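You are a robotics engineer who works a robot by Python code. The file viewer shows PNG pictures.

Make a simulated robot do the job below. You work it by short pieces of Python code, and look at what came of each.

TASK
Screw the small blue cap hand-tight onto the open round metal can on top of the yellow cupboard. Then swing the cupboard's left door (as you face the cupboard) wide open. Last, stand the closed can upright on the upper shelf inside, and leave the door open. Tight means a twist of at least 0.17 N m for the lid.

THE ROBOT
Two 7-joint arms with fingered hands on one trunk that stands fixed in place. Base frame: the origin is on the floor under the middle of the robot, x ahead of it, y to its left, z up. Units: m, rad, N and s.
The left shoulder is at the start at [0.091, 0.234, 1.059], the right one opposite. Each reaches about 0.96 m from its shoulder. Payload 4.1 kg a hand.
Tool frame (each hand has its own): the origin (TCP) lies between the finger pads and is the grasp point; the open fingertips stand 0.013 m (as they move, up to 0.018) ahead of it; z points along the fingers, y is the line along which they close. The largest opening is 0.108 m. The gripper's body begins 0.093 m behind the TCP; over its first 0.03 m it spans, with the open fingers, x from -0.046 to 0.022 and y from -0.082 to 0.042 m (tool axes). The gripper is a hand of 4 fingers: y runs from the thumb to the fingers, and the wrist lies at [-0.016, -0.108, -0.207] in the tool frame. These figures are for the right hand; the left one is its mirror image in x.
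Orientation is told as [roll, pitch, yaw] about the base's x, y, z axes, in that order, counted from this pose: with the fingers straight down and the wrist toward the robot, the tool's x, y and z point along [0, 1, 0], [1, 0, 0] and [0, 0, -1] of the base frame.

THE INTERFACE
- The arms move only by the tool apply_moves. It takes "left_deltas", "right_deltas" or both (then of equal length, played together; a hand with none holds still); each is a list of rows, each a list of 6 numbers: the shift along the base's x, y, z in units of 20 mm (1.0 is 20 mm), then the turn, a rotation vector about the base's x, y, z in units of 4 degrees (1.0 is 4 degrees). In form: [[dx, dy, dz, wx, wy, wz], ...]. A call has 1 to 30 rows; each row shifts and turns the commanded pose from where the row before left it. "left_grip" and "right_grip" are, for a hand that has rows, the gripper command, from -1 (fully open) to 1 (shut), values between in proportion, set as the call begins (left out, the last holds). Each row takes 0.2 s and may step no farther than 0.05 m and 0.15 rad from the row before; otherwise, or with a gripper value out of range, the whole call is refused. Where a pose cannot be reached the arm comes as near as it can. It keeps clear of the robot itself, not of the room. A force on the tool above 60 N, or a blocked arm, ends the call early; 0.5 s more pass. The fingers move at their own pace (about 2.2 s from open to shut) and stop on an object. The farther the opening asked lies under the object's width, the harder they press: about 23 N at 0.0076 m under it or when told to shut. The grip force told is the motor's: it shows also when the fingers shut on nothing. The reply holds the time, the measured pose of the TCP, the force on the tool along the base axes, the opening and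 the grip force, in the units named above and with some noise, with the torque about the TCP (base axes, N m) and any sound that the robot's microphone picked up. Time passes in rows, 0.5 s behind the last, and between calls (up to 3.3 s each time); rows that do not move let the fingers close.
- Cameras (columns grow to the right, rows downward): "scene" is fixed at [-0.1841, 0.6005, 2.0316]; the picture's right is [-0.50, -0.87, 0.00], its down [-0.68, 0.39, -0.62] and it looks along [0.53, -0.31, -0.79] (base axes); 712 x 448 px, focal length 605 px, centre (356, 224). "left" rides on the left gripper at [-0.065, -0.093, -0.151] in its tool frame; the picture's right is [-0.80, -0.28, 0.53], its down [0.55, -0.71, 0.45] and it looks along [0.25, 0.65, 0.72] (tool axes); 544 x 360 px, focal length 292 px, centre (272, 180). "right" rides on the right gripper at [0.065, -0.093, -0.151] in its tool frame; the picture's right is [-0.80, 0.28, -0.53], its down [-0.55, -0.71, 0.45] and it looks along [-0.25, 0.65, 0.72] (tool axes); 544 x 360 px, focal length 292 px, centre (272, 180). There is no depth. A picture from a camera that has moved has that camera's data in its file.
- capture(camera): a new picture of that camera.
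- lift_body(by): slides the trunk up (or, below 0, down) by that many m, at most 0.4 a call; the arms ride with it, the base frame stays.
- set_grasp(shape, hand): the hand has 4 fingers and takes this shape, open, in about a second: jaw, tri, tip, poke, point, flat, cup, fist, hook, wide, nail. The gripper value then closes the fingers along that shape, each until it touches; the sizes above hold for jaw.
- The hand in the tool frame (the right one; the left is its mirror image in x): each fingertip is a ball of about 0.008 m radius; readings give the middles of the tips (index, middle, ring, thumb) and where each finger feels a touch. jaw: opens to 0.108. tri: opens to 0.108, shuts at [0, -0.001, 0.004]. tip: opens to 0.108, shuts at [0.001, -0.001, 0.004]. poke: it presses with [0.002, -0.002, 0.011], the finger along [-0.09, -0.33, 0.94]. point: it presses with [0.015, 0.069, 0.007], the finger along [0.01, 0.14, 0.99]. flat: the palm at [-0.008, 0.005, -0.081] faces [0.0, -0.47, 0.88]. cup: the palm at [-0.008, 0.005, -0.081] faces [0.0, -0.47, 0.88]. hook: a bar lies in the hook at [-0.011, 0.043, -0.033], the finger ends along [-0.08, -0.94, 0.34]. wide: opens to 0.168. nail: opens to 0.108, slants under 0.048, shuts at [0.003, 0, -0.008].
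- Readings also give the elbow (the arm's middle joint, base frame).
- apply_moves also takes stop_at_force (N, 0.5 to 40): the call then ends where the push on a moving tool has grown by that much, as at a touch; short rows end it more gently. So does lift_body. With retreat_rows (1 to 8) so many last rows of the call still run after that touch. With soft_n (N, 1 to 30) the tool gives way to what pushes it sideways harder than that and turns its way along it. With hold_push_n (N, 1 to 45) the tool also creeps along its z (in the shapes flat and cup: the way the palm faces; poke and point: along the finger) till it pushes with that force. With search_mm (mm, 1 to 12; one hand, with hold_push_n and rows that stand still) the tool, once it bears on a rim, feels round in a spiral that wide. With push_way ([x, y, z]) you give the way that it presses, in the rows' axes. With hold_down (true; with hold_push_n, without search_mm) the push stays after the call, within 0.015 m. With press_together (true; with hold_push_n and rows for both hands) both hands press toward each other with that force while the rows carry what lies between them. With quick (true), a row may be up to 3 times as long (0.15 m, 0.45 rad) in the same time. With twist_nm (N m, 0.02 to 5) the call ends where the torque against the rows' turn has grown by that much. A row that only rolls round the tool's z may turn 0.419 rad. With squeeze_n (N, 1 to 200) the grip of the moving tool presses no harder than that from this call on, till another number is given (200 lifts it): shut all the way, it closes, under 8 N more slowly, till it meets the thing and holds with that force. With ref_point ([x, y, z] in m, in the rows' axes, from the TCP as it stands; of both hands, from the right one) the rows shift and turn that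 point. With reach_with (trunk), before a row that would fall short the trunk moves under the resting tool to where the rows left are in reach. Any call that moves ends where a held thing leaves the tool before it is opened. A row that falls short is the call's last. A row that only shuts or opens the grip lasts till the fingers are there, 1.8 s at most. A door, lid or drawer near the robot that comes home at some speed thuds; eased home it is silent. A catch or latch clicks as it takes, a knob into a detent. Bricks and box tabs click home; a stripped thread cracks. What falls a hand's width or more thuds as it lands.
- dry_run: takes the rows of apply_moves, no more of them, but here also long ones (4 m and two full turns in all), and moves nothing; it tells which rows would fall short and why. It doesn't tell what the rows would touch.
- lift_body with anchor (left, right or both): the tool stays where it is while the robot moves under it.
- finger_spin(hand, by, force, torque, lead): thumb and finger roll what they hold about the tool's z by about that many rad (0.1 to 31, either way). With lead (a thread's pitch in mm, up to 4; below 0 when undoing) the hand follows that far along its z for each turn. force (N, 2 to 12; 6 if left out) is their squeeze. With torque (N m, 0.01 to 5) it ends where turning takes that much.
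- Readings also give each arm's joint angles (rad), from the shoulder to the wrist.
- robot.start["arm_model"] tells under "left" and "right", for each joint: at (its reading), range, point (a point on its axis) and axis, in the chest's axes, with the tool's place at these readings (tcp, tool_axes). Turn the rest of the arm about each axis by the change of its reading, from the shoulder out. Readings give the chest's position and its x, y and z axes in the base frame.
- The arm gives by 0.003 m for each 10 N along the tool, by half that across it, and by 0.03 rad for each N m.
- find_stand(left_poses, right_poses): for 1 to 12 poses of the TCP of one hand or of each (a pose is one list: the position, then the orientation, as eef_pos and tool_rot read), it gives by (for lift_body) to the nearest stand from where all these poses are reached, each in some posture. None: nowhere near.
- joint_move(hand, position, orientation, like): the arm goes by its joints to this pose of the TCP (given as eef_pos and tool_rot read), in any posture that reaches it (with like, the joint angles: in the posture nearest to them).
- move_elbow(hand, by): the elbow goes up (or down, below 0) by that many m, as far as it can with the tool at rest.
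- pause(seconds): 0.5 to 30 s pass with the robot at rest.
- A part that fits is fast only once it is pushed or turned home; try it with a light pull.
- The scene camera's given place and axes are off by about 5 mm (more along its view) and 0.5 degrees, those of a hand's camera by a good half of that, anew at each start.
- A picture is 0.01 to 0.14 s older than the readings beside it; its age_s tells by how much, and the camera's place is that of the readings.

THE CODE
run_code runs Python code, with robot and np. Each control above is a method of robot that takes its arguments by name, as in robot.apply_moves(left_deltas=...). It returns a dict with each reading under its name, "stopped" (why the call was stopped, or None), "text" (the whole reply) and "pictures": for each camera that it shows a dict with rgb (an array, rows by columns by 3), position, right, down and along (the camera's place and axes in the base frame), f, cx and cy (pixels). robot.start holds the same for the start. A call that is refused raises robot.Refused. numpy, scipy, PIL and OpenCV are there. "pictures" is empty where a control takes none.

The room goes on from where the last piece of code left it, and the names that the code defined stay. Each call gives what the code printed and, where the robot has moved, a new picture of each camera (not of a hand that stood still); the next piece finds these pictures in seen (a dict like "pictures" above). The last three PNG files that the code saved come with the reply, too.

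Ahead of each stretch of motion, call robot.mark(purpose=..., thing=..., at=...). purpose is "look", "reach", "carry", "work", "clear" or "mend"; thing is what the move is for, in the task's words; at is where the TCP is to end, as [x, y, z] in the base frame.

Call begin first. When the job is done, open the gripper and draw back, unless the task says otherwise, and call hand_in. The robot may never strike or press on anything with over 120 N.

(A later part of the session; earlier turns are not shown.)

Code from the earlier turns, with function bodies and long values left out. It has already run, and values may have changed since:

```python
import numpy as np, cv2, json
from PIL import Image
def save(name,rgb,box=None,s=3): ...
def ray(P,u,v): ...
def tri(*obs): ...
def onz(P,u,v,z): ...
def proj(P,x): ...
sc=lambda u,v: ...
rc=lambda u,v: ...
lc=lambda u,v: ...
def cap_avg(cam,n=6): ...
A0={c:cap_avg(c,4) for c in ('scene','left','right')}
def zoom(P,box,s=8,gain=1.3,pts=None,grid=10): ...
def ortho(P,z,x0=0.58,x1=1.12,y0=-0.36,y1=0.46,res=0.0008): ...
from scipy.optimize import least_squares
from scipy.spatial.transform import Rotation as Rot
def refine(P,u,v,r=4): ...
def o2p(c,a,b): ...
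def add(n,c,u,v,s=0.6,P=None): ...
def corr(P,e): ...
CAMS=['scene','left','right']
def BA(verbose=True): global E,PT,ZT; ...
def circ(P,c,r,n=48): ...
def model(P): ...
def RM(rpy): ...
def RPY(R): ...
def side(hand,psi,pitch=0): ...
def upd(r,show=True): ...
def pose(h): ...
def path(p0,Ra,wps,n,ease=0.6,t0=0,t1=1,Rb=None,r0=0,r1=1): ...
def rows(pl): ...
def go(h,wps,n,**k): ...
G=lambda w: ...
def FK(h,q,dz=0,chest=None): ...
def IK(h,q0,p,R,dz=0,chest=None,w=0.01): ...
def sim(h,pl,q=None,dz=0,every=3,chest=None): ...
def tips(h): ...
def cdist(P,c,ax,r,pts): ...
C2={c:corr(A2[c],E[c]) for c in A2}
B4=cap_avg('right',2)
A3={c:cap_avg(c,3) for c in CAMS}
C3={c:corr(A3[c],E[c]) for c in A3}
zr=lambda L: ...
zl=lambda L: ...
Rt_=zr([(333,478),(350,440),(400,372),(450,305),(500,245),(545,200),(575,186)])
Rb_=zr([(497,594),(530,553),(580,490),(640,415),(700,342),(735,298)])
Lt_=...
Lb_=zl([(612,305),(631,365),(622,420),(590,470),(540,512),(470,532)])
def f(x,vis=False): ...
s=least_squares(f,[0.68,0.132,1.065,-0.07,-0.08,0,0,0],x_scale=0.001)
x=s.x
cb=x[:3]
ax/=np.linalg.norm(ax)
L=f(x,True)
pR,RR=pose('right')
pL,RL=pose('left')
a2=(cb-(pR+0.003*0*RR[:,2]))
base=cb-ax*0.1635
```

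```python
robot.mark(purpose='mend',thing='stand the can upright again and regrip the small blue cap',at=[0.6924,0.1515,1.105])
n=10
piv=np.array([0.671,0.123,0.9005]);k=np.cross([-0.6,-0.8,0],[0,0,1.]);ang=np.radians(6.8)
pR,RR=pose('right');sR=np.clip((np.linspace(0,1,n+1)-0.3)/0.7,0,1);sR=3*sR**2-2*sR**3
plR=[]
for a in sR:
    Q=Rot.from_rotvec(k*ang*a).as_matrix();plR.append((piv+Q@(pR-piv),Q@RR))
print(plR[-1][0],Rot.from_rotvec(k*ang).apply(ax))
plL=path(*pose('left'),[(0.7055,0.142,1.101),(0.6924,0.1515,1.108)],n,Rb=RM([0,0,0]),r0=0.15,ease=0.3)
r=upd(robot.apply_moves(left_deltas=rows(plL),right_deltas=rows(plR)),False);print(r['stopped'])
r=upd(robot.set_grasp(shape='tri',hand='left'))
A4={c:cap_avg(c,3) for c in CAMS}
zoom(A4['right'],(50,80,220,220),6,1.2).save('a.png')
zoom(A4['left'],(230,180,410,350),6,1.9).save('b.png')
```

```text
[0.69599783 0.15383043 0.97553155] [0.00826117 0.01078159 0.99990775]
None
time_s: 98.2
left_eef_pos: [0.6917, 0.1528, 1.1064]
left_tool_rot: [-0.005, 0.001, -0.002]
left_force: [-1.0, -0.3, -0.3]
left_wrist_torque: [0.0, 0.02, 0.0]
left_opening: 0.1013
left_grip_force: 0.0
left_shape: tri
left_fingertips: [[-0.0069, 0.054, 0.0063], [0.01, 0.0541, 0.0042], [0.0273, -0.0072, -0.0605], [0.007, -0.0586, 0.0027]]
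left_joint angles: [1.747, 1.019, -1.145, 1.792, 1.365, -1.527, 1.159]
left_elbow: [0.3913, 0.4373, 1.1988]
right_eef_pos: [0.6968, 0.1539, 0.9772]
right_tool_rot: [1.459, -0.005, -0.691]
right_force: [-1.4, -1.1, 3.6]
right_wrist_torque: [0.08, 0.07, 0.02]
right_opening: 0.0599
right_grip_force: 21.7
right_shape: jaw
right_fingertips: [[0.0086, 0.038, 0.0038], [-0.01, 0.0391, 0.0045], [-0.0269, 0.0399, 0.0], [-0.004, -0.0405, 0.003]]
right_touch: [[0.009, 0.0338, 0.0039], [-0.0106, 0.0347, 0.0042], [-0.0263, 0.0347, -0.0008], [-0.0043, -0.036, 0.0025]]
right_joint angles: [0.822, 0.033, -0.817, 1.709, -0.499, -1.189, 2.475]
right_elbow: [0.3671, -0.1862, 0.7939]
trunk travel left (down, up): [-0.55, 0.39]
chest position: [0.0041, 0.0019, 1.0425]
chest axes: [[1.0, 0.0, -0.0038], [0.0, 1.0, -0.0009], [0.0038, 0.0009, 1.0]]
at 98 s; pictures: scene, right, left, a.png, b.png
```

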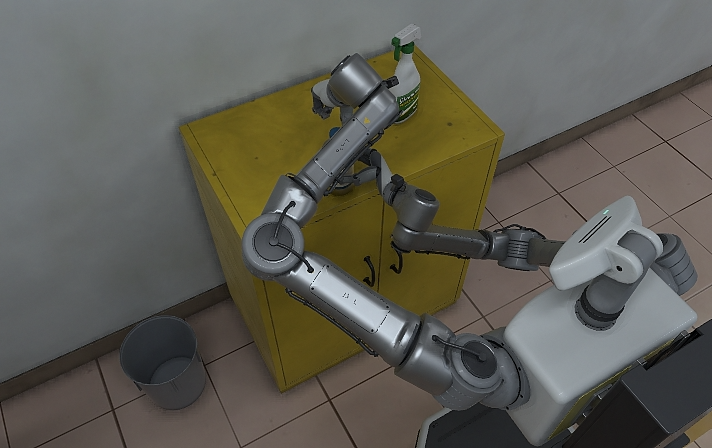

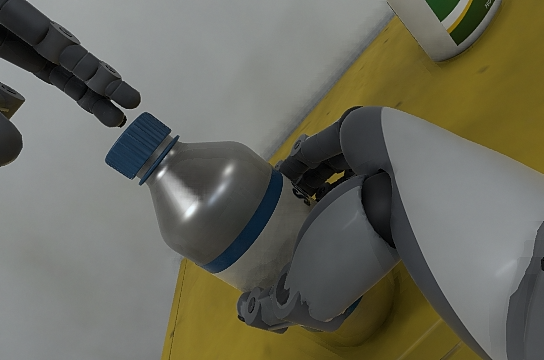

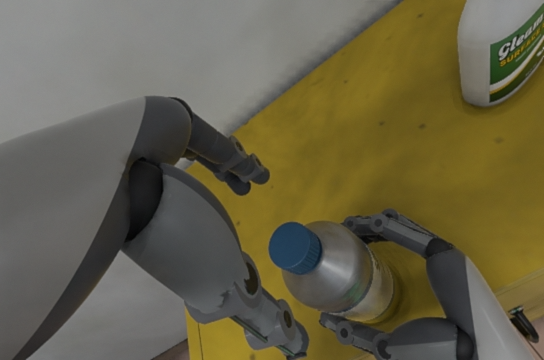

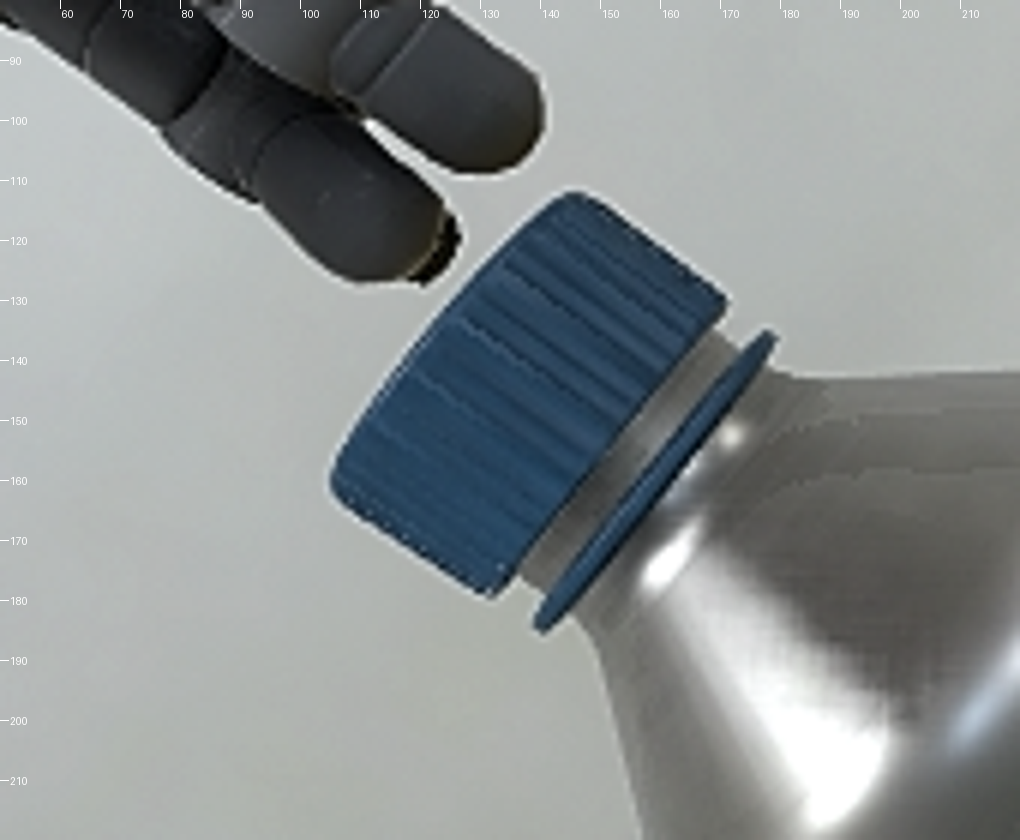

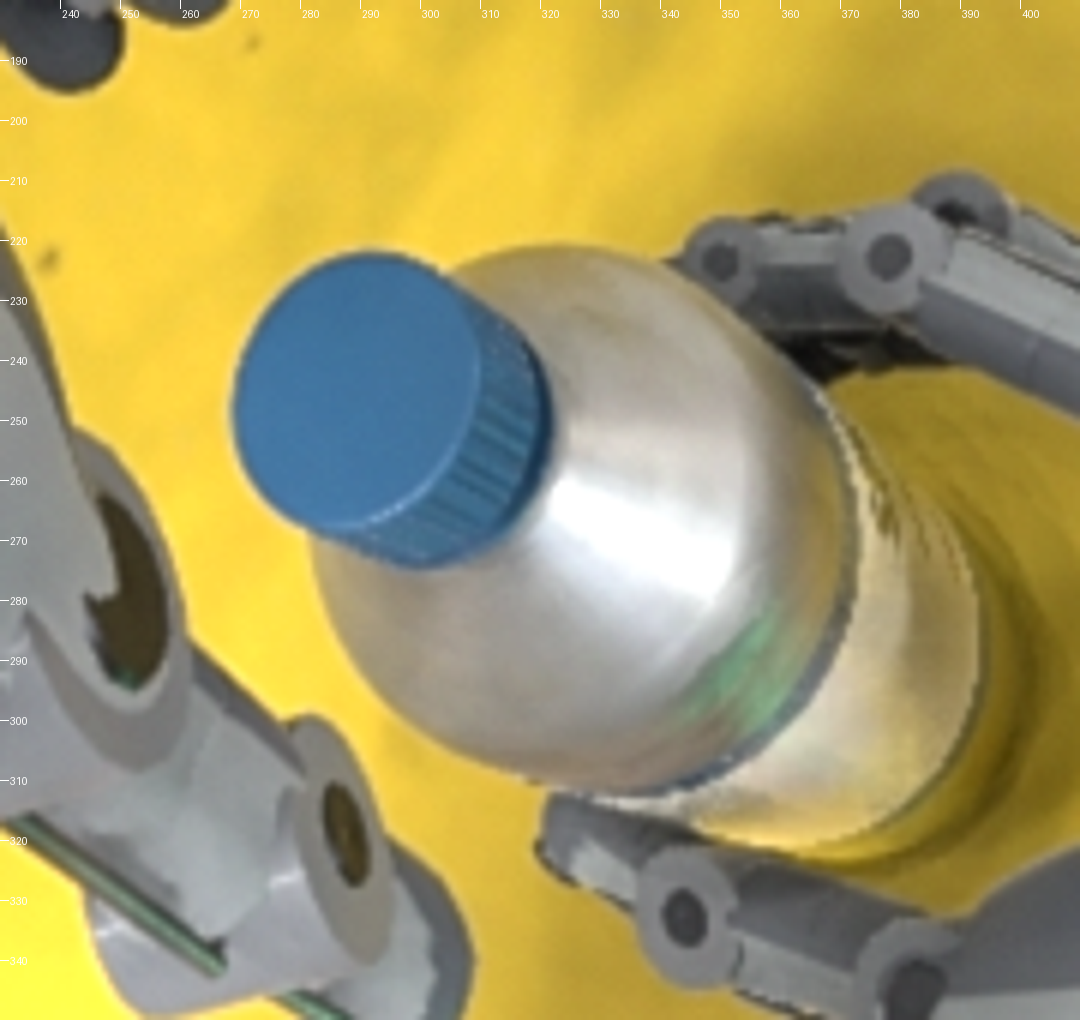

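```python
C4={c:corr(A4[c],E[c]) for c in A4}
zr=lambda L:np.array(L)/6+[50,80];zl=lambda L:np.array(L)/6+[230,180]
Rt_=zr([(330,480),(348,440),(398,372),(450,305),(500,248),(545,205),(572,191)])
Rb_=zr([(494,597),(525,556),(578,490),(638,415),(697,342),(728,303)])
Lt_=zl([(232,405),(248,335),(290,280),(370,250),(430,264),(468,305),(481,370),(470,430),(435,485),(385,522),(340,531),(285,515),(248,470)])
Lb_=zl([(520,335),(540,385),(540,440),(520,495),(480,540),(430,563)])
def f(x,vis=False):
    cb=x[:3];ax=np.array([x[3],x[4],1]);ax/=np.linalg.norm(ax);ct=cb+ax*0.0157
    CL=corr(C4['left'],np.r_[x[5:8],0,0,0])
    L=[cdist(C4['right'],cb,ax,.0165,Rb_),cdist(C4['right'],ct,ax,.0165,Rt_),cdist(CL,ct,ax,.0165,Lt_),cdist(CL,cb,ax,.0165,Lb_)]
    if vis:return L
    return np.r_[np.concatenate([l[0] for l in L]),(x[5:8]-[0.001,-0.0014,0.0007])/0.002]
s=least_squares(f,[0.692,0.152,1.063,0,0,0,0,0],x_scale=0.001);x=s.x
print(x.round(4),np.sqrt(np.mean(s.fun**2)))
# earlier: cap held centred at TCP (0.6922,0.1458,1.1107) was fitted at (0.694,0.146,1.0951)
print('TCP for the same grip',x[:3]+np.array([0.6922,0.1458,1.1107])-[0.694,0.146,1.0951])
# left camera alone, known radius
def g(c): return cdist(C4['left'],c,np.array([0,0,1.]),.0165,Lt_)[0]
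c4=least_squares(g,[0.692,0.152,1.079],x_scale=0.001).x
Lt2=zl([(106,350),(115,290),(145,235),(200,192),(260,176),(310,188),(350,220),(368,280),(362,340),(335,405),(280,450),(215,468)])
c2=least_squares(lambda c:cdist(C2['left'],c,np.array([0,0,1.]),.0165,Lt2)[0],[0.692,0.146,1.11],x_scale=0.001).x
print(c4,c2,c4-c2+[0.6922,0.1458,1.1107])
```

```text
[ 6.9500e-01  1.5230e-01  1.0634e+00 -6.0000e-03  7.9000e-03  9.0000e-04
  1.1000e-03  2.6000e-03] 0.449404427343783
TCP for the same grip [0.69323515 0.15205086 1.07899542]
[0.69378157 0.15138254 1.08345054] [0.6947327  0.14838989 1.10897246] [0.69124887 0.14879265 1.08517807]
at 98 s; pictures: none, as the robot has not moved
```

```python
robot.mark(purpose='mend',thing='regrip the small blue cap to finish tightening',at=[0.6935,0.151,1.078])
r=upd(robot.apply_moves(left_deltas=go('left',[(0.6935,0.151,1.078)],6,Rb=RM([0,0,0])),left_grip=G(0.048)),False)
print(r['left_eef_pos'],r['left_fingertips'],r['left_force'])
r=upd(robot.apply_moves(left_deltas=[[0]*6]*7,left_grip=1,squeeze_n=20))
zoom(cap_avg('right',2),(50,80,220,220),6,1.2).save('a.png')
```

```text
[0.6946, 0.1512, 1.0784] [[-0.009, 0.0309, 0.0042], [0.0089, 0.0302, 0.0041], [0.0273, -0.0072, -0.0605], [0.0028, -0.0309, 0.0028]] [0.6, -0.5, 0.4]
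time_s: 102.5
left_eef_pos: [0.6947, 0.1514, 1.0782]
left_tool_rot: [0.003, -0.005, -0.001]
left_force: [0.3, 0.6, 0.5]
left_mean force: [0.08, 0.32, 0.07]
left_wrist_torque: [-0.02, -0.01, 0.0]
left_opening: 0.0255
left_grip_force: 14.4
left_shape: tri
left_fingertips: [[-0.0098, 0.0189, 0.0041], [0.0097, 0.019, 0.004], [0.0264, -0.0041, -0.0714], [0.0003, -0.0222, 0.0037]]
left_touch: [[-0.0073, 0.0144, 0.0046], [0.0082, 0.0142, 0.0038], -, [0.0006, -0.0179, 0.003]]
left_joint angles: [1.702, 1.019, -1.159, 1.834, 1.316, -1.503, 1.192]
left_elbow: [0.3952, 0.4337, 1.1842]
right_eef_pos: [0.6968, 0.1539, 0.9771]
right_tool_rot: [1.459, -0.005, -0.691]
right_force: [-0.3, -0.6, 3.4]
right_mean force: [-1.29, -1.13, 4.14]
right_wrist_torque: [0.16, 0.13, 0.0]
right_opening: 0.0599
right_grip_force: 22.0
right_shape: jaw
right_fingertips: [[0.0086, 0.038, 0.0038], [-0.0093, 0.0387, 0.004], [-0.0269, 0.0399, 0.0], [-0.004, -0.0405, 0.003]]
right_touch: [[0.0091, 0.0349, 0.004], [-0.0086, 0.0342, 0.0041], [-0.0268, 0.0337, 0.0004], [-0.0035, -0.0357, 0.0027]]
right_joint angles: [0.82, 0.033, -0.817, 1.709, -0.499, -1.189, 2.475]
right_elbow: [0.3676, -0.1877, 0.792]
left joints allow a turn about the tool's z of: [2.094, -2.094]
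trunk travel left (down, up): [-0.55, 0.39]
chest position: [0.0042, 0.002, 1.0425]
chest axes: [[1.0, 0.0, -0.0039], [0.0, 1.0, -0.001], [0.0039, 0.001, 1.0]]
at 102 s; pictures: scene, left, a.png
```

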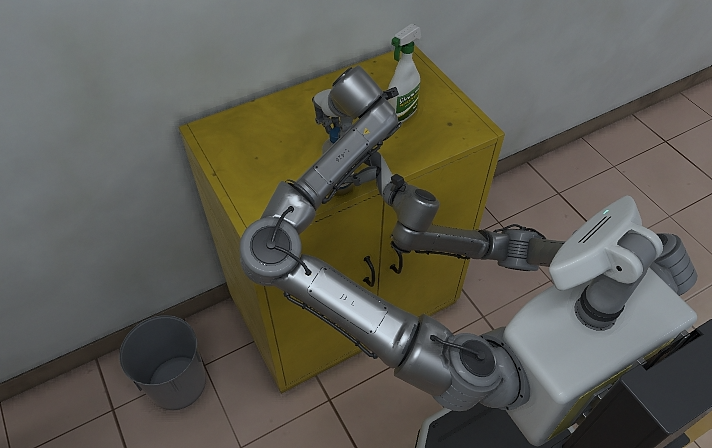

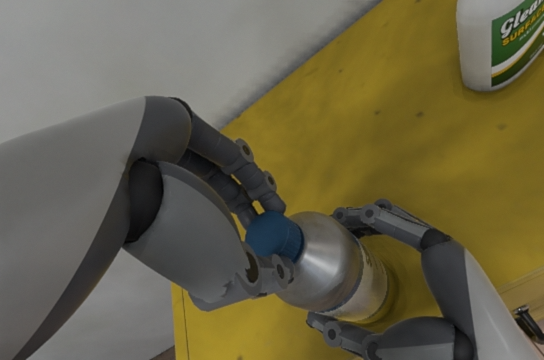

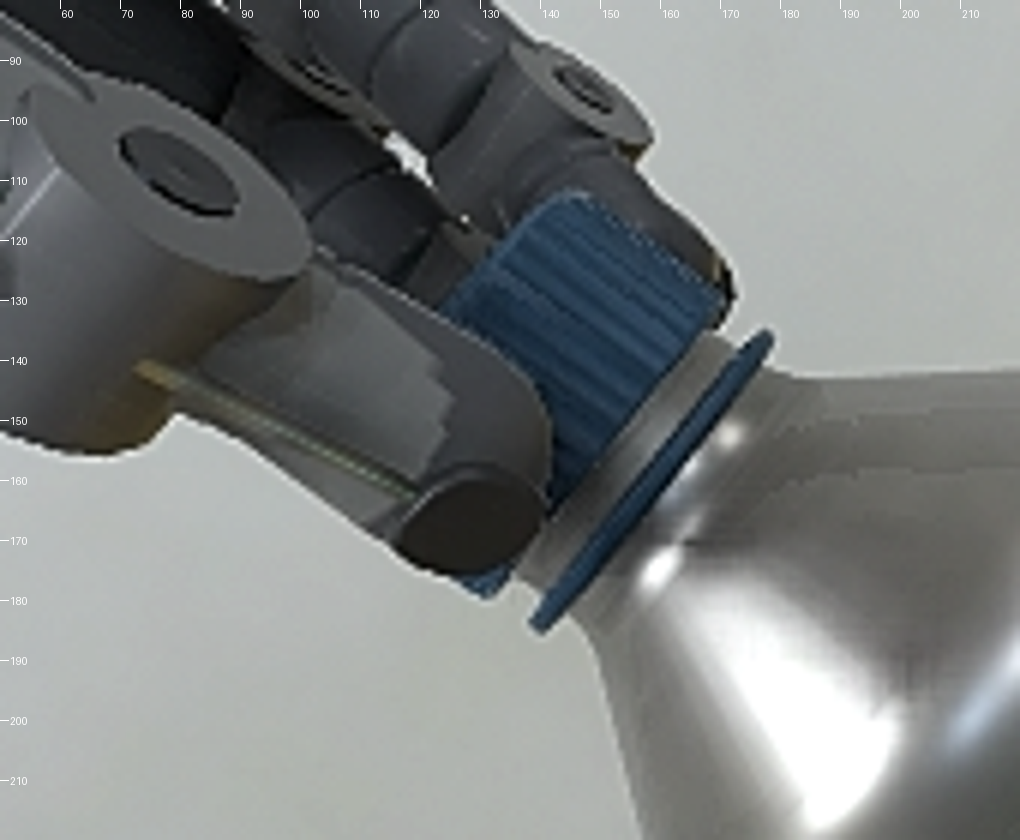

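```python
robot.mark(purpose='work',thing='screw the small blue cap tight onto the can',at=[0.6947,0.1514,1.078])
B5=cap_avg('right',2)
r=upd(robot.apply_moves(left_deltas=[[0,0,-0.001,0,0,-2.5/4]]*30,twist_nm=0.25))
zoom(cap_avg('right',2),(50,80,320,320),4,1.4).save('a.png')
```

```text
time_s: 104.1
left_eef_pos: [0.6941, 0.1526, 1.0785]
left_tool_rot: [0.004, -0.005, -0.161]
left_force: [-0.7, -0.3, -0.3]
left_wrist_torque: [0.0, -0.02, 0.18]
left_opening: 0.023
left_grip_force: 19.6
left_shape: tri
left_fingertips: [[-0.0098, 0.0189, 0.0041], [0.0093, 0.0188, 0.0037], [0.0264, -0.0041, -0.0714], [0.0003, -0.0222, 0.0037]]
left_touch: [[-0.0079, 0.0151, 0.0041], [0.0074, 0.0151, 0.0043], -, [0.0005, -0.0167, 0.0021]]
left_joint angles: [1.674, 1.04, -1.122, 1.829, 1.354, -1.426, 1.023]
left_elbow: [0.3888, 0.45, 1.1827]
right_eef_pos: [0.6973, 0.1537, 0.9774]
right_tool_rot: [1.461, 0.0, -0.702]
right_force: [-0.6, -0.7, 2.3]
right_wrist_torque: [0.07, 0.08, -0.2]
right_opening: 0.0599
right_grip_force: 22.0
right_shape: jaw
right_fingertips: [[0.0086, 0.038, 0.0038], [-0.0093, 0.0387, 0.004], [-0.0264, 0.0396, -0.0002], [-0.004, -0.0405, 0.003]]
right_touch: [[0.0095, 0.0324, 0.0036], [-0.0089, 0.0338, 0.004], [-0.0273, 0.0338, -0.0003], [-0.0037, -0.0357, 0.0026]]
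right_joint angles: [0.822, 0.026, -0.815, 1.705, -0.506, -1.203, 2.477]
right_elbow: [0.3633, -0.1836, 0.7921]
left joints allow a turn about the tool's z of: [2.094, -2.269]
trunk travel left (down, up): [-0.55, 0.39]
chest position: [0.0044, 0.0022, 1.0424]
chest axes: [[1.0, 0.0, -0.0042], [0.0, 1.0, -0.0012], [0.0042, 0.0012, 1.0]]
stopped in row 5 (left hand): the torque grew by the amount asked; the commanded pose is now the measured one
at 104 s; pictures: scene, left, a.png
```

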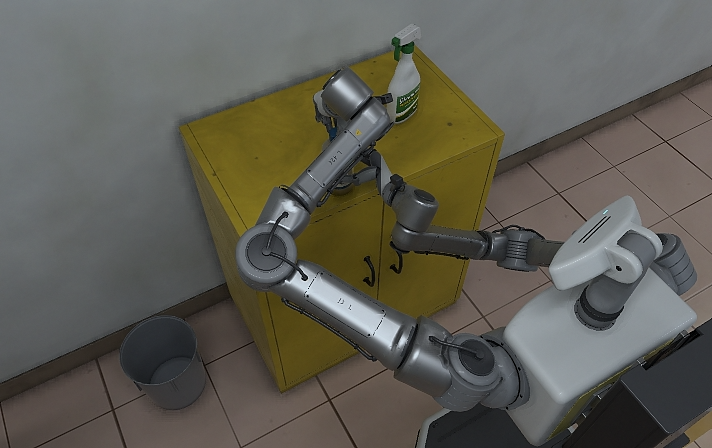

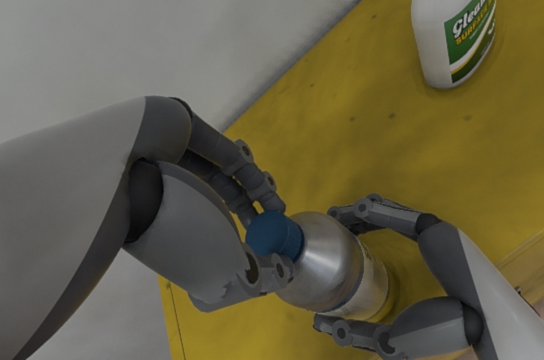

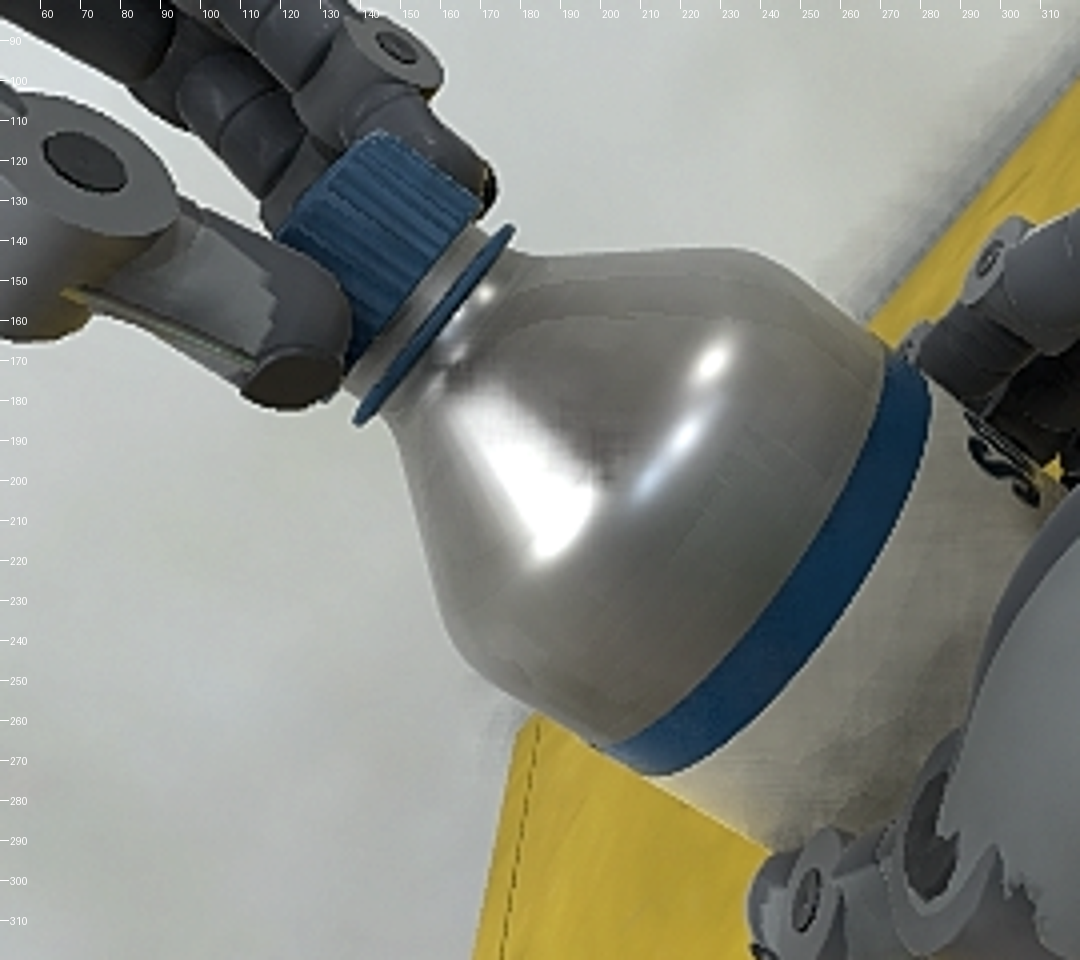

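```python
r=upd(robot.apply_moves(left_deltas=[[0,0,0,0,0,-1.2/4]]*10,twist_nm=0.11))
zoom(cap_avg('right',2),(50,80,320,320),4,1.4).save('a.png')
```

```text
time_s: 108.2
left_eef_pos: [0.694, 0.1527, 1.0783]
left_tool_rot: [-0.003, -0.008, -0.365]
left_force: [-0.5, 0.5, -0.4]
left_wrist_torque: [-0.01, -0.05, 0.29]
left_opening: 0.0239
left_grip_force: 19.8
left_shape: tri
left_fingertips: [[-0.0091, 0.019, 0.0043], [0.0104, 0.0185, 0.0041], [0.0264, -0.0041, -0.0714], [0.0003, -0.0222, 0.0037]]
left_touch: [[-0.0063, 0.0146, 0.0038], [0.0068, 0.0146, 0.0036], -, [0.0004, -0.0157, 0.0019]]
left_joint angles: [1.637, 1.059, -1.072, 1.806, 1.433, -1.344, 0.792]
left_elbow: [0.3875, 0.4561, 1.1681]
right_eef_pos: [0.6979, 0.1531, 0.9782]
right_tool_rot: [1.46, -0.001, -0.704]
right_force: [-0.6, 0.2, 2.1]
right_wrist_torque: [0.07, 0.05, -0.31]
right_opening: 0.0599
right_grip_force: 22.2
right_shape: jaw
right_fingertips: [[0.0086, 0.038, 0.0038], [-0.0093, 0.0387, 0.004], [-0.0264, 0.0396, -0.0002], [-0.004, -0.0405, 0.003]]
right_touch: [[0.0093, 0.0325, 0.0037], [-0.0095, 0.034, 0.0044], [-0.0271, 0.0343, -0.0001], [-0.004, -0.0362, 0.0028]]
right_joint angles: [0.822, 0.024, -0.815, 1.703, -0.511, -1.204, 2.478]
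right_elbow: [0.3633, -0.1836, 0.7921]
left joints allow a turn about the tool's z of: [1.745, -2.443]
trunk travel left (down, up): [-0.55, 0.39]
chest position: [0.0037, 0.0029, 1.0424]
chest axes: [[1.0, 0.0, -0.0042], [0.0, 1.0, -0.0013], [0.0042, 0.0013, 1.0]]
at 108 s; pictures: scene, left, a.png
```

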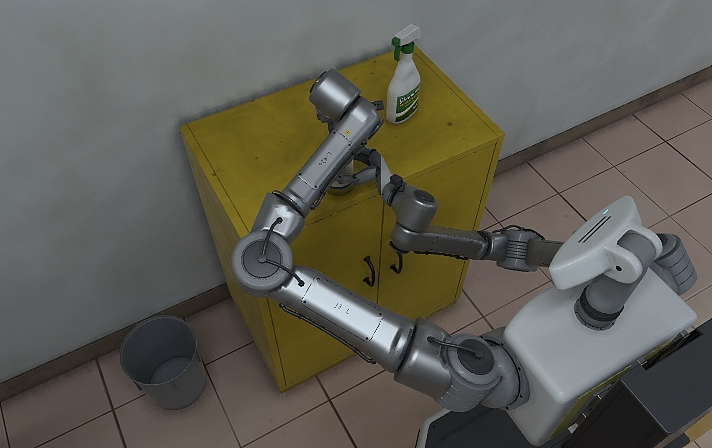

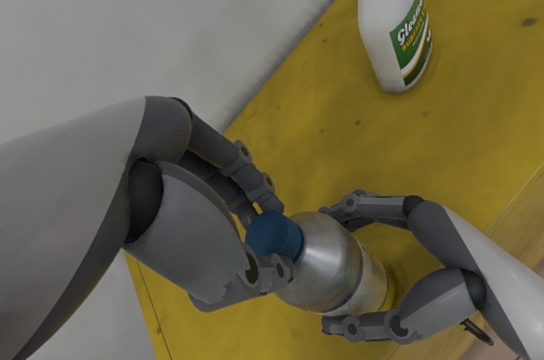

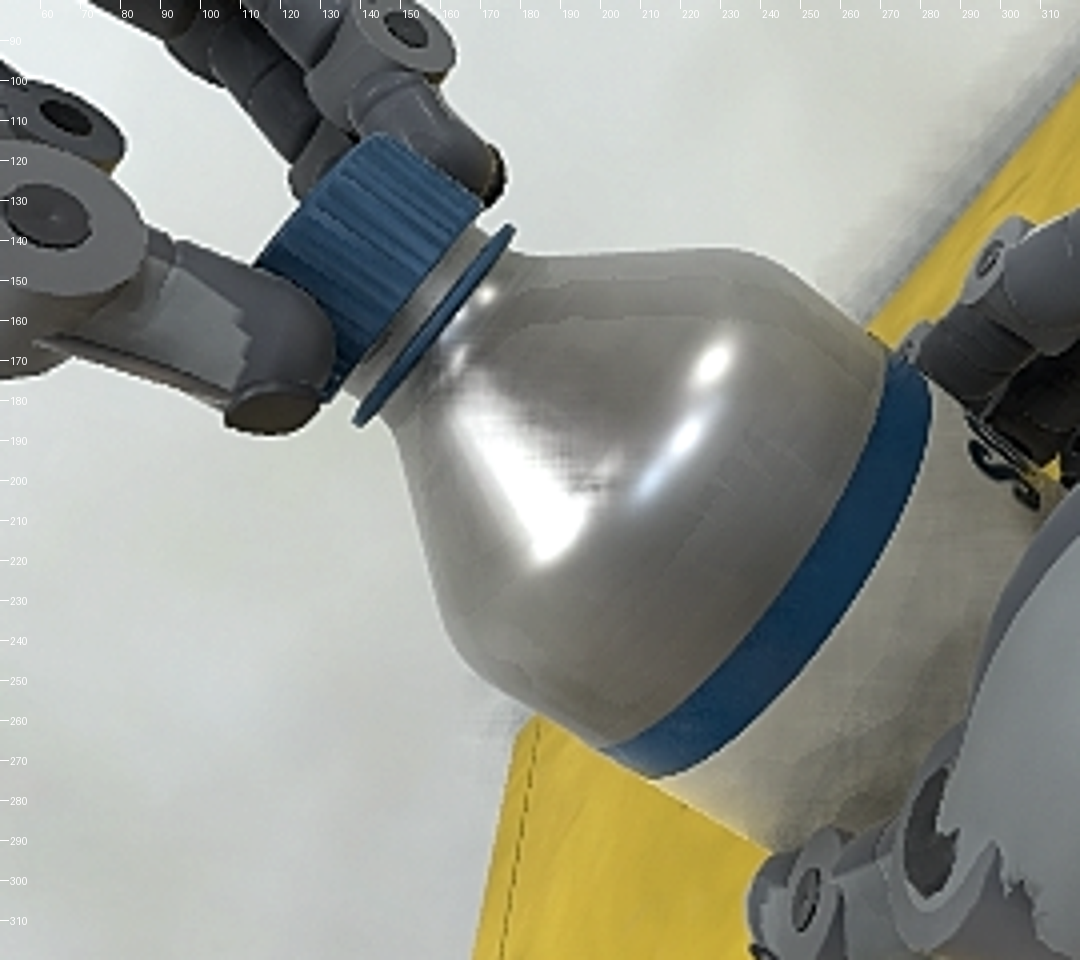

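```python
def ony(P,u,v,y):
    o,d=ray(P,u,v);return np.round(o+d*(y-o[1])/d[1],4)
def onx(P,u,v,x):
    o,d=ray(P,u,v);return np.round(o+d*(x-o[0])/d[0],4)
Cs=corr(A0['scene'],E['scene'])
for u,v in((367.2,258.6),(369.5,263),(372,268),(373.3,273),(373.4,278),(373,282),(371.8,285),(369.5,283.5),(366.2,280)):print(ony(Cs,u,v,0.0977))
zoom(C3['left'],(444,240,544,340),8,2.2).save('a.png')
H=np.array([0.638,0.400,0]);
def arc(th,p0,R0_,frac):
    Q=Rot.from_rotvec([0,0,-np.radians(th)]).as_matrix();Q2=Rot.from_rotvec([0,0,-np.radians(th*frac)]).as_matrix()
    return H+Q@(p0-H),Q2@R0_
g0=np.array([0.607,0.098,0.565])
for dz,pitch,psi0,frac in((0,0,-10,0.6),(0,10,-10,0.6),(-0.15,0,-5,0.7),(-0.28,0,-5,0.7)):
    print('dz',dz,'pitch',pitch)
    Rg=side('left',psi0,pitch);zz=Rg[:,2]
    pl=path(*pose('left'),[(0.67,0.18,1.13),(0.53,0.26,1.0+dz/3),(0.50,0.17,0.70),g0-0.08*zz,g0],24,Rb=Rg,r0=0.1,r1=0.85)+[arc(t,g0,Rg,frac) for t in range(5,105,5)]
    sim('left',pl,dz=dz,every=4)
```

```text
[0.6366 0.0977 0.6121]
[0.6234 0.0977 0.6069]
[0.6092 0.0977 0.6002]
[0.6012 0.0977 0.5851]
[0.5994 0.0977 0.5612]
[0.6005 0.0977 0.5381]
[0.6062 0.0977 0.5135]
[0.6192 0.0977 0.5036]
[0.6385 0.0977 0.4962]
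dz 0 pitch 0
0 [0.694 0.153 1.078] q [ 1.63  1.06 -1.07  1.79  1.44 -1.34  0.78] el [0.39 0.45 1.17] wr [0.6  0.21 1.28] err 0.000
4 [0.655 0.193 1.137] q [ 1.66  1.21 -0.99  1.89  1.52 -1.36  0.84] el [0.34 0.49 1.19] wr [0.55 0.26 1.33] err 0.000
8 [0.551 0.253 1.038] q [ 1.18  1.72 -0.95  2.51  0.98 -0.89  1.58] el [0.17 0.6  1.15] wr [0.39 0.33 1.19] err 0.000
12 [0.495 0.245 0.87 ] q [ 1.14  1.56 -2.01  2.51 -0.73 -1.22  3.  ] el [0.22 0.6  1.09] wr [0.29 0.31 0.93] err 0.130
16 [0.5   0.173 0.706] q [ 0.15  0.72 -1.18  2.   -1.14 -1.43  3.  ] el [0.14 0.47 0.74] wr [0.27 0.16 0.72] err 0.000
20 [0.522 0.115 0.569] q [-0.25 -0.06 -0.52  1.56 -1.57 -0.88  3.  ] el [0.   0.2  0.67] wr [0.3  0.06 0.64] err 0.630
24 [0.607 0.098 0.565] q [-0.06 -0.16 -0.38  1.37 -1.57 -0.81  3.  ] el [0.08 0.17 0.67] wr [0.39 0.04 0.64] err 0.655
28 [0.506 0.127 0.565] q [-0.36 -0.06 -0.39  1.65 -1.57 -0.51  3.  ] el [-0.04  0.2   0.67] wr [0.28 0.11 0.64] err 0.622
32 [0.42  0.189 0.565] q [-0.55 -0.4   0.11  1.59 -0.75  0.58  1.97] el [-0.07  0.08  0.72] wr [0.19 0.21 0.55] err 0.000
36 [0.361 0.276 0.565] q [-0.6  -0.04  0.1   1.59 -0.7   0.71  2.22] el [-0.12  0.21  0.71] wr [0.14 0.35 0.55] err 0.000
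40 [0.335 0.378 0.565] q [-0.53  0.28  0.15  1.4  -0.6   0.95  2.36] el [-0.11  0.34  0.72] wr [0.13 0.5  0.55] err 0.000
44 [0.346 0.483 0.565] q [-0.33  0.57  0.11  0.97 -0.51  1.3   2.4 ] el [-0.03  0.44  0.73] wr [0.17 0.64 0.55] err 0.000
dz 0 pitch 10
0 [0.694 0.153 1.078] q [ 1.63  1.06 -1.07  1.79  1.44 -1.34  0.78] el [0.39 0.45 1.17] wr [0.6  0.21 1.28] err 0.000
4 [0.656 0.192 1.137] q [ 1.66  1.2  -1.    1.88  1.51 -1.37  0.84] el [0.35 0.49 1.19] wr [0.55 0.25 1.34] err 0.000
8 [0.553 0.252 1.042] q [ 1.24  1.68 -0.95  2.5   1.06 -0.99  1.55] el [0.19 0.59 1.15] wr [0.39 0.32 1.2 ] err 0.000
12 [0.495 0.249 0.873] q [ 0.48 -0.4   0.32  2.51 -0.22 -1.73  0.3 ] el [0.24 0.08 0.73] wr [0.35 0.28 0.99] err 0.583
16 [0.5   0.177 0.715] q [ 0.    0.61 -0.96  2.11 -1.04 -1.32  2.67] el [0.09 0.44 0.71] wr [0.27 0.16 0.76] err 0.000
20 [0.524 0.114 0.583] q [-0.23 -0.06 -0.54  1.55 -1.57 -0.93  3.  ] el [0.01 0.2  0.67] wr [0.3  0.05 0.64] err 0.258
24 [0.607 0.098 0.565] q [-0.04 -0.17 -0.39  1.33 -1.57 -0.86  3.  ] el [0.08 0.16 0.67] wr [0.39 0.04 0.63] err 0.335
28 [0.506 0.127 0.565] q [-0.33 -0.01 -0.45  1.62 -1.57 -0.61  3.  ] el [-0.03  0.22  0.67] wr [0.28 0.11 0.63] err 0.306
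32 [0.42  0.189 0.565] q [-0.59  0.03 -0.22  1.82 -1.57 -0.1   3.  ] el [-0.12  0.23  0.71] wr [0.2  0.22 0.64] err 0.380
36 [0.361 0.276 0.565] q [-0.62 -0.09  0.19  1.68 -1.03  0.64  2.41] el [-0.13  0.2   0.71] wr [0.14 0.35 0.59] err 0.000
40 [0.335 0.378 0.565] q [-0.56  0.23  0.27  1.49 -0.89  0.89  2.49] el [-0.12  0.32  0.72] wr [0.13 0.5  0.59] err 0.000
44 [0.346 0.483 0.565] q [-0.37  0.52  0.28  1.09 -0.78  1.22  2.47] el [-0.04  0.43  0.73] wr [0.17 0.64 0.59] err 0.000
dz -0.15 pitch 0
0 [0.694 0.153 1.078] q [ 1.88  0.96 -1.01  1.45  1.59 -1.55  0.6 ] el [0.39 0.4  1.09] wr [0.6  0.21 1.28] err 0.000
4 [0.657 0.192 1.137] q [ 1.93  1.07 -0.95  1.49  1.63 -1.59  0.66] el [0.36 0.43 1.11] wr [0.55 0.25 1.33] err 0.000
8 [0.568 0.248 1.036] q [ 1.56  1.61 -0.86  2.28  1.41 -1.16  1.36] el [0.21 0.57 1.04] wr [0.4  0.32 1.18] err 0.000
12 [0.506 0.246 0.854] q [-1.15  2.06  0.76  2.51 -0.31 -0.94  2.96] el [0.14 0.59 1.03] wr [0.31 0.32 0.91] err 0.301
16 [0.5  0.17 0.7 ] q [-1.15  2.46  0.79  2.51  0.2  -1.2   3.  ] el [0.27 0.51 1.07] wr [0.35 0.23 0.89] err 1.701
20 [0.521 0.107 0.569] q [-1.15  2.57  0.86  2.42  0.65 -1.    3.  ] el [0.3  0.48 1.07] wr [0.4  0.21 0.88] err 2.956
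24 [0.607 0.098 0.565] q [-1.15  2.57  0.87  2.27  0.73 -0.85  3.  ] el [0.3  0.48 1.07] wr [0.46 0.23 0.89] err 3.003
28 [0.506 0.127 0.565] q [-1.15  2.57  0.79  2.42  0.57 -0.92  3.  ] el [0.3  0.48 1.07] wr [0.4  0.22 0.87] err 2.756
32 [0.42  0.189 0.565] q [-0.71 -0.23 -0.26  2.11 -0.67  0.1   1.97] el [-0.13  0.12  0.58] wr [0.19 0.21 0.55] err 0.000
36 [0.361 0.276 0.565] q [-0.76  0.25 -0.13  2.14 -0.46  0.25  2.2 ] el [-0.19  0.3   0.61] wr [0.14 0.35 0.55] err 0.000
40 [0.335 0.378 0.565] q [-0.75  0.62  0.02  1.93 -0.28  0.6   2.35] el [-0.17  0.44  0.66] wr [0.14 0.51 0.55] err 0.000
44 [0.346 0.483 0.565] q [-0.58  0.91  0.    1.51 -0.17  1.04  2.44] el [-0.09  0.53  0.7 ] wr [0.19 0.65 0.55] err 0.000
dz -0.28 pitch 0
0 [0.694 0.153 1.078] q [ 2.15  0.75 -1.01  0.86  1.58 -1.72  0.32] el [0.38 0.3  1.04] wr [0.6  0.21 1.28] err 0.000
4 [0.658 0.191 1.137] q [ 2.23  0.82 -0.99  0.83  1.59 -1.77  0.35] el [0.35 0.32 1.06] wr [0.55 0.25 1.33] err 0.000
8 [0.58  0.247 1.04 ] q [ 1.85  1.43 -0.84  1.92  1.57 -1.42  1.18] el [0.26 0.53 0.96] wr [0.41 0.32 1.19] err 0.000
12 [0.514 0.248 0.846] q [ 0.91  0.77  0.08  2.51  0.76 -2.01  1.54] el [0.37 0.46 0.65] wr [0.35 0.32 0.96] err 0.533
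16 [0.5   0.169 0.698] q [ 0.04 -0.39 -0.51  2.51 -0.97 -1.11  1.37] el [0.11 0.08 0.42] wr [0.27 0.13 0.7 ] err 0.055
20 [0.522 0.107 0.568] q [-0.21 -0.27 -0.59  1.99 -1.65 -0.96  2.66] el [0.03 0.12 0.4 ] wr [0.3  0.02 0.55] err 0.000
24 [0.607 0.098 0.565] q [ 0.03 -0.32 -0.42  1.77 -1.61 -0.96  2.71] el [0.11 0.11 0.41] wr [0.39 0.01 0.55] err 0.000
28 [0.506 0.127 0.565] q [-0.27 -0.11 -0.59  2.16 -1.36 -0.78  2.54] el [-0.    0.18  0.39] wr [0.27 0.09 0.55] err 0.000
32 [0.42  0.189 0.565] q [-0.51  0.26 -0.52  2.44 -1.08 -0.58  2.57] el [-0.1   0.31  0.43] wr [0.19 0.21 0.55] err 0.000
36 [0.361 0.276 0.565] q [-0.78  0.49 -0.09  2.45 -0.81 -0.04  2.74] el [-0.19  0.39  0.51] wr [0.14 0.35 0.55] err 0.000
40 [0.335 0.378 0.565] q [-0.84  0.66  0.26  2.19 -0.51  0.49  2.79] el [-0.19  0.45  0.56] wr [0.14 0.51 0.55] err 0.000
44 [0.346 0.483 0.565] q [-0.71  0.91  0.34  1.77 -0.32  0.95  2.79] el [-0.12  0.53  0.59] wr [0.19 0.65 0.55] err 0.000
at 108 s; pictures: a.png
```

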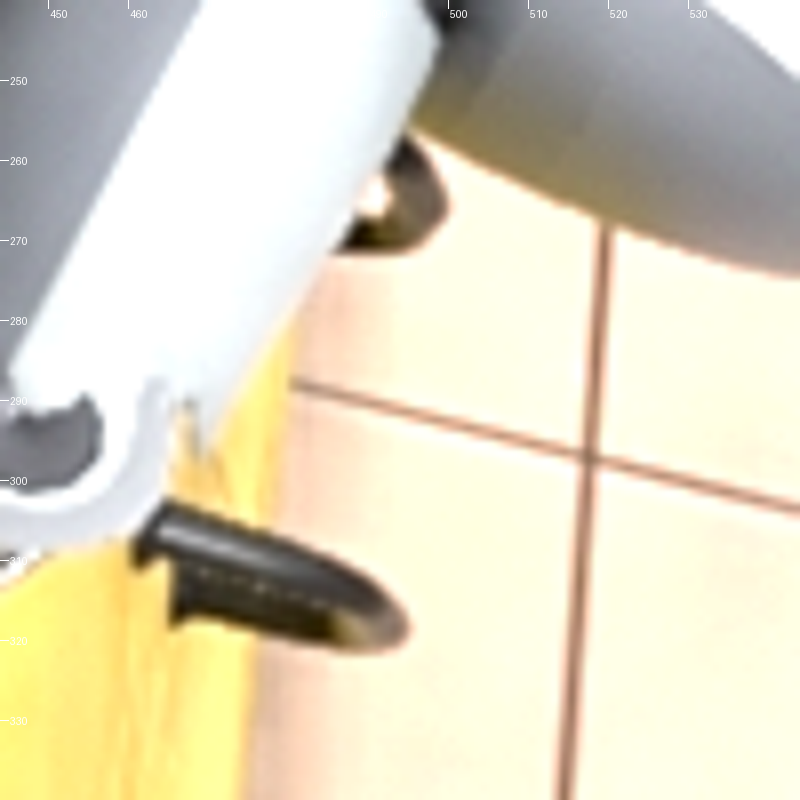

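```python
def rowsL(pl):
    return np.round([list((q-p)/0.02)+list(np.degrees(Rot.from_matrix(Rb@Ra.T).as_rotvec())/4) for (p,Ra),(q,Rb) in zip(pl[:-1],pl[1:])],4).tolist()
def doorplan(pitch,psi0,psi1,n=16):
    Rg=side('left',psi0,pitch);zz=Rg[:,2];g0=np.array([0.600,0.098,0.563])+0.006*zz
    pl=path(*pose('left'),[(0.675,0.19,1.125),(0.56,0.36,1.06),(0.52,0.33,0.82),g0-0.09*zz+[0,0.01,0.02],g0],n,Rb=Rg,r0=0.15,r1=0.9,ease=0.2)
    return pl+[arc(t,g0,Rg,(psi0-psi1)/100) for t in range(10,110,10)]
for pitch in (0,15,30):
  for psi0,psi1 in((-10,-70),(-30,-75)):
    d=robot.dry_run(left_deltas=rowsL(doorplan(pitch,psi0,psi1)))
    print(pitch,psi0,psi1,d['text'].split('left fingertips')[0][:700]);print()
print(d.keys())
```

```text
0 -10 -70 left hand would fall short: row 11, 13, 14, 15, 16, 17, 18, 19, 20, 21, 22, 23, 24, 25, 26 (row 11: the arm would meet the robot's body; short by 0.006 m and 0.017 rad; another posture of the arm reaches the last pose; with reach_with the robot looks for a place from which the rows are in reach)


0 -30 -75 left hand would fall short: row 13, 14, 15, 16, 17, 18 (row 13: the arm would meet the robot's body; short by 0.016 m and 0.052 rad; another posture of the arm reaches the last pose; with reach_with the robot looks for a place from which the rows are in reach)


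15 -10 -70 left hand would fall short: row 15, 16, 17, 18, 19, 20, 21, 22, 23, 24, 25, 26 (row 15: joint 7 at its end (1 is at the shoulder); short by 0.025 m and 0.035 rad; another posture of the arm reaches the last pose; with reach_with the robot looks for a place from which the rows are in reach)


15 -30 -75 left hand would fall short: row 15, 16, 17, 18, 19, 20, 21, 22, 23, 24, 25, 26 (row 15: joint 7 at its end (1 is at the shoulder); short by 0.008 m and 0.017 rad; another posture of the arm reaches the last pose; with reach_with the robot looks for a place from which the rows are in reach)


30 -10 -70 every row is in reach


30 -30 -75 every row is in reach


dict_keys(['stopped', 'text', 'every row is in reach', 'left fingertips at the last pose, as now bent (base frame)', 'pictures'])
at 108 s; pictures: scene
```

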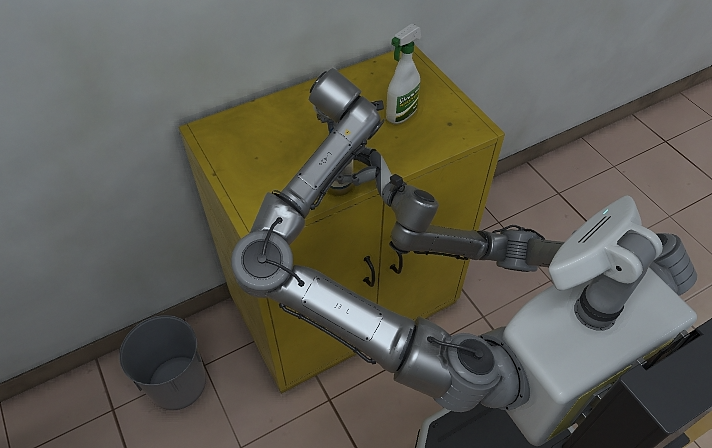

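```python
Rg=side('left',-12,30);zz=Rg[:,2];g0=np.array([0.600,0.098,0.567])+0.007*zz
p0,Ra=pose('left')
pl=path(p0,Ra,[p0+[0,0.001,0.028],(0.665,0.21,1.125),(0.565,0.35,1.05),(0.53,0.32,0.83),g0-0.07*zz],30,Rb=Rg,t0=0.06,r0=0.2,r1=0.92,ease=0.75)
print(np.round([p for p,_ in pl],3))
sim('left',pl+[(g0,Rg)]+[arc(t,g0,Rg,0.6) for t in range(5,105,5)],every=4)
d=robot.dry_run(left_deltas=rows(pl));print(d['text'])
d2=robot.dry_run(left_deltas=rowsL(pl[::2]+[(g0,Rg)]+[arc(t,g0,Rg,0.6) for t in range(10,110,10)]));print(d2['text'])
```

```text
[[0.694 0.153 1.078]
 [0.694 0.153 1.078]
 [0.694 0.153 1.08 ]
 [0.695 0.152 1.091]
 [0.694 0.153 1.105]
 [0.69  0.162 1.117]
 [0.68  0.181 1.124]
 [0.666 0.209 1.125]
 [0.649 0.238 1.123]
 [0.63  0.268 1.116]
 [0.611 0.296 1.106]
 [0.592 0.321 1.089]
 [0.575 0.34  1.068]
 [0.56  0.354 1.039]
 [0.549 0.36  1.005]
 [0.54  0.36  0.966]
 [0.535 0.354 0.925]
 [0.532 0.342 0.883]
 [0.53  0.326 0.843]
 [0.53  0.307 0.806]
 [0.53  0.286 0.773]
 [0.532 0.264 0.743]
 [0.533 0.241 0.717]
 [0.535 0.219 0.693]
 [0.537 0.197 0.672]
 [0.539 0.176 0.654]
 [0.541 0.157 0.638]
 [0.543 0.141 0.624]
 [0.545 0.127 0.613]
 [0.546 0.117 0.604]
 [0.547 0.109 0.598]]
0 [0.694 0.153 1.078] q [ 1.63  1.06 -1.07  1.79  1.44 -1.34  0.78] el [0.39 0.45 1.17] wr [0.6  0.21 1.28] err 0.000
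4 [0.694 0.153 1.105] q [ 1.67  1.05 -1.06  1.74  1.47 -1.37  0.75] el [0.39 0.45 1.18] wr [0.6  0.21 1.31] err 0.000
8 [0.649 0.238 1.123] q [ 1.62  1.29 -0.99  1.9   1.55 -1.35  0.75] el [0.32 0.52 1.18] wr [0.54 0.3  1.32] err 0.000
12 [0.575 0.34  1.068] q [ 1.36  1.76 -0.98  2.26  1.45 -1.    1.04] el [0.16 0.59 1.17] wr [0.44 0.4  1.25] err 0.000
16 [0.535 0.354 0.925] q [ 0.95  1.91 -1.29  2.51  0.3  -0.73  2.17] el [0.11 0.6  1.16] wr [0.36 0.39 1.07] err 0.000
20 [0.53  0.286 0.773] q [ 0.67  1.35 -1.48  2.44 -0.33 -1.42  2.8 ] el [0.22 0.59 0.98] wr [0.33 0.29 0.89] err 0.000
24 [0.537 0.197 0.672] q [ 0.51  0.8  -1.43  2.12 -0.49 -1.78  3.  ] el [0.25 0.48 0.8 ] wr [0.33 0.15 0.77] err 0.000
28 [0.545 0.127 0.613] q [ 0.33  0.44 -1.25  1.79 -0.69 -1.74  3.  ] el [0.21 0.37 0.71] wr [0.34 0.06 0.7 ] err 0.000
32 [0.58  0.101 0.564] q [ 0.27  0.31 -1.12  1.53 -0.78 -1.49  2.99] el [0.19 0.32 0.69] wr [0.37 0.04 0.65] err 0.000
36 [0.481 0.139 0.564] q [ 0.09  0.57 -1.21  1.82 -0.91 -1.36  3.  ] el [0.12 0.42 0.71] wr [0.26 0.13 0.65] err 0.000
40 [0.401 0.208 0.564] q [-0.31  0.73 -0.87  1.93 -1.16 -0.84  3.  ] el [-0.03  0.47  0.75] wr [0.19 0.24 0.65] err 0.000
44 [0.35  0.301 0.564] q [-0.7   0.36 -0.06  1.86 -1.23  0.21  2.71] el [-0.17  0.35  0.76] wr [0.15 0.38 0.65] err 0.000
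48 [0.333 0.406 0.563] q [-0.64  0.51  0.14  1.63 -0.99  0.63  2.56] el [-0.14  0.41  0.77] wr [0.15 0.52 0.65] err 0.000
51 [0.345 0.484 0.564] q [-0.5   0.67  0.18  1.34 -0.87  0.92  2.46] el [-0.08  0.47  0.78] wr [0.18 0.63 0.65] err 0.000
every row is in reach
left fingertips at the last pose, as now bent (base frame): [[0.558, 0.125, 0.604], [0.549, 0.127, 0.588], [0.472, 0.12, 0.611], [0.544, 0.086, 0.596]]
every row is in reach
left fingertips at the last pose, as now bent (base frame): [[0.365, 0.481, 0.57], [0.363, 0.49, 0.553], [0.318, 0.553, 0.576], [0.324, 0.474, 0.561]]
at 108 s; pictures: scene
```

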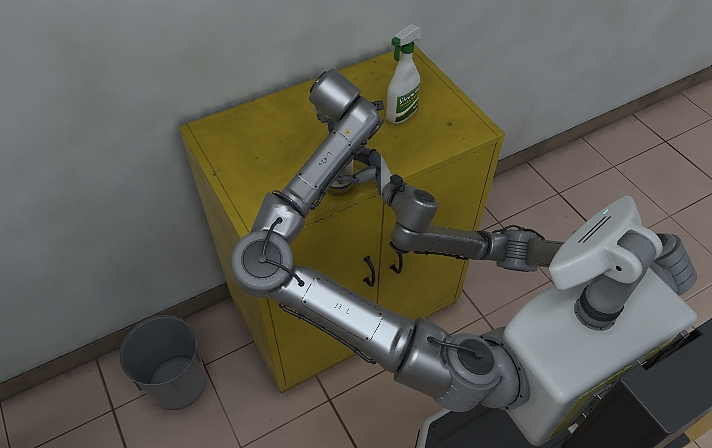

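```python
Rg=side('left',-12,33);zz=Rg[:,2];g0=np.array([0.600,0.098,0.567])+0.007*zz
pl=path(p0,Ra,[p0+[0,0.001,0.028],(0.665,0.21,1.125),(0.57,0.35,1.05),(0.535,0.32,0.83),g0-0.07*zz],30,Rb=Rg,t0=0.06,r0=0.2,r1=0.92,ease=0.75)
d2=robot.dry_run(left_deltas=rowsL(pl[::2]+[(g0,Rg)]+[arc(t,g0,Rg,0.6) for t in range(10,110,10)]));print(d2['text'][:200])
d=robot.dry_run(left_deltas=rows(pl));print(d['text'][:200])
if 'every row is in reach' in d['text'] and 'every row is in reach' in d2['text']:
    robot.mark(purpose='reach',thing="handle of the cupboard's left door",at=list(map(float,g0)))
    r=upd(robot.apply_moves(left_deltas=rows(pl),left_grip=G(0.042),squeeze_n=200))
```

```text
every row is in reach
left fingertips at the last pose, as now bent (base frame): [[0.365, 0.481, 0.569], [0.362, 0.491, 0.553], [0.319, 0.552, 0.58], [0.324, 0.474, 0.561]]
every row is in reach
left fingertips at the last pose, as now bent (base frame): [[0.56, 0.124, 0.607], [0.55, 0.127, 0.591], [0.475, 0.12, 0.618], [0.545, 0.086, 0.599]]
time_s: 116.8
left_eef_pos: [0.5479, 0.1094, 0.6005]
left_tool_rot: [-0.988, -0.003, 1.353]
left_force: [0.1, 0.8, 0.3]
left_wrist_torque: [0.0, -0.03, 0.01]
left_opening: 0.0428
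left_grip_force: 0.2
left_shape: tri
left_fingertips: [[-0.0089, 0.0278, 0.0037], [0.0098, 0.0286, 0.0037], [0.0263, -0.0079, -0.0602], [0.0026, -0.0291, 0.0026]]
left_joint angles: [0.335, 0.386, -1.237, 1.752, -0.658, -1.751, 2.948]
left_elbow: [0.2118, 0.3463, 0.7032]
right_eef_pos: [0.6979, 0.1529, 0.9782]
right_tool_rot: [1.461, 0.001, -0.697]
right_force: [-0.4, -0.5, 2.0]
right_wrist_torque: [0.08, 0.05, -0.06]
right_opening: 0.0602
right_grip_force: 22.1
right_shape: jaw
right_fingertips: [[0.0086, 0.038, 0.0038], [-0.0093, 0.0387, 0.004], [-0.0278, 0.0385, -0.0005], [-0.004, -0.0405, 0.003]]
right_touch: [[0.0095, 0.0338, 0.0049], [-0.0096, 0.0342, 0.0039], [-0.0282, 0.0341, 0.0004], [-0.0038, -0.0358, 0.0031]]
right_joint angles: [0.822, 0.03, -0.815, 1.702, -0.503, -1.194, 2.478]
right_elbow: [0.3674, -0.187, 0.791]
left joints allow a turn about the tool's z of: [4.014, -1.047]
trunk travel left (down, up): [-0.55, 0.39]
chest position: [0.0043, 0.001, 1.0426]
chest axes: [[1.0, 0.0, -0.0033], [0.0, 1.0, -0.0007], [0.0033, 0.0007, 1.0]]
at 117 s; pictures: scene, left
```

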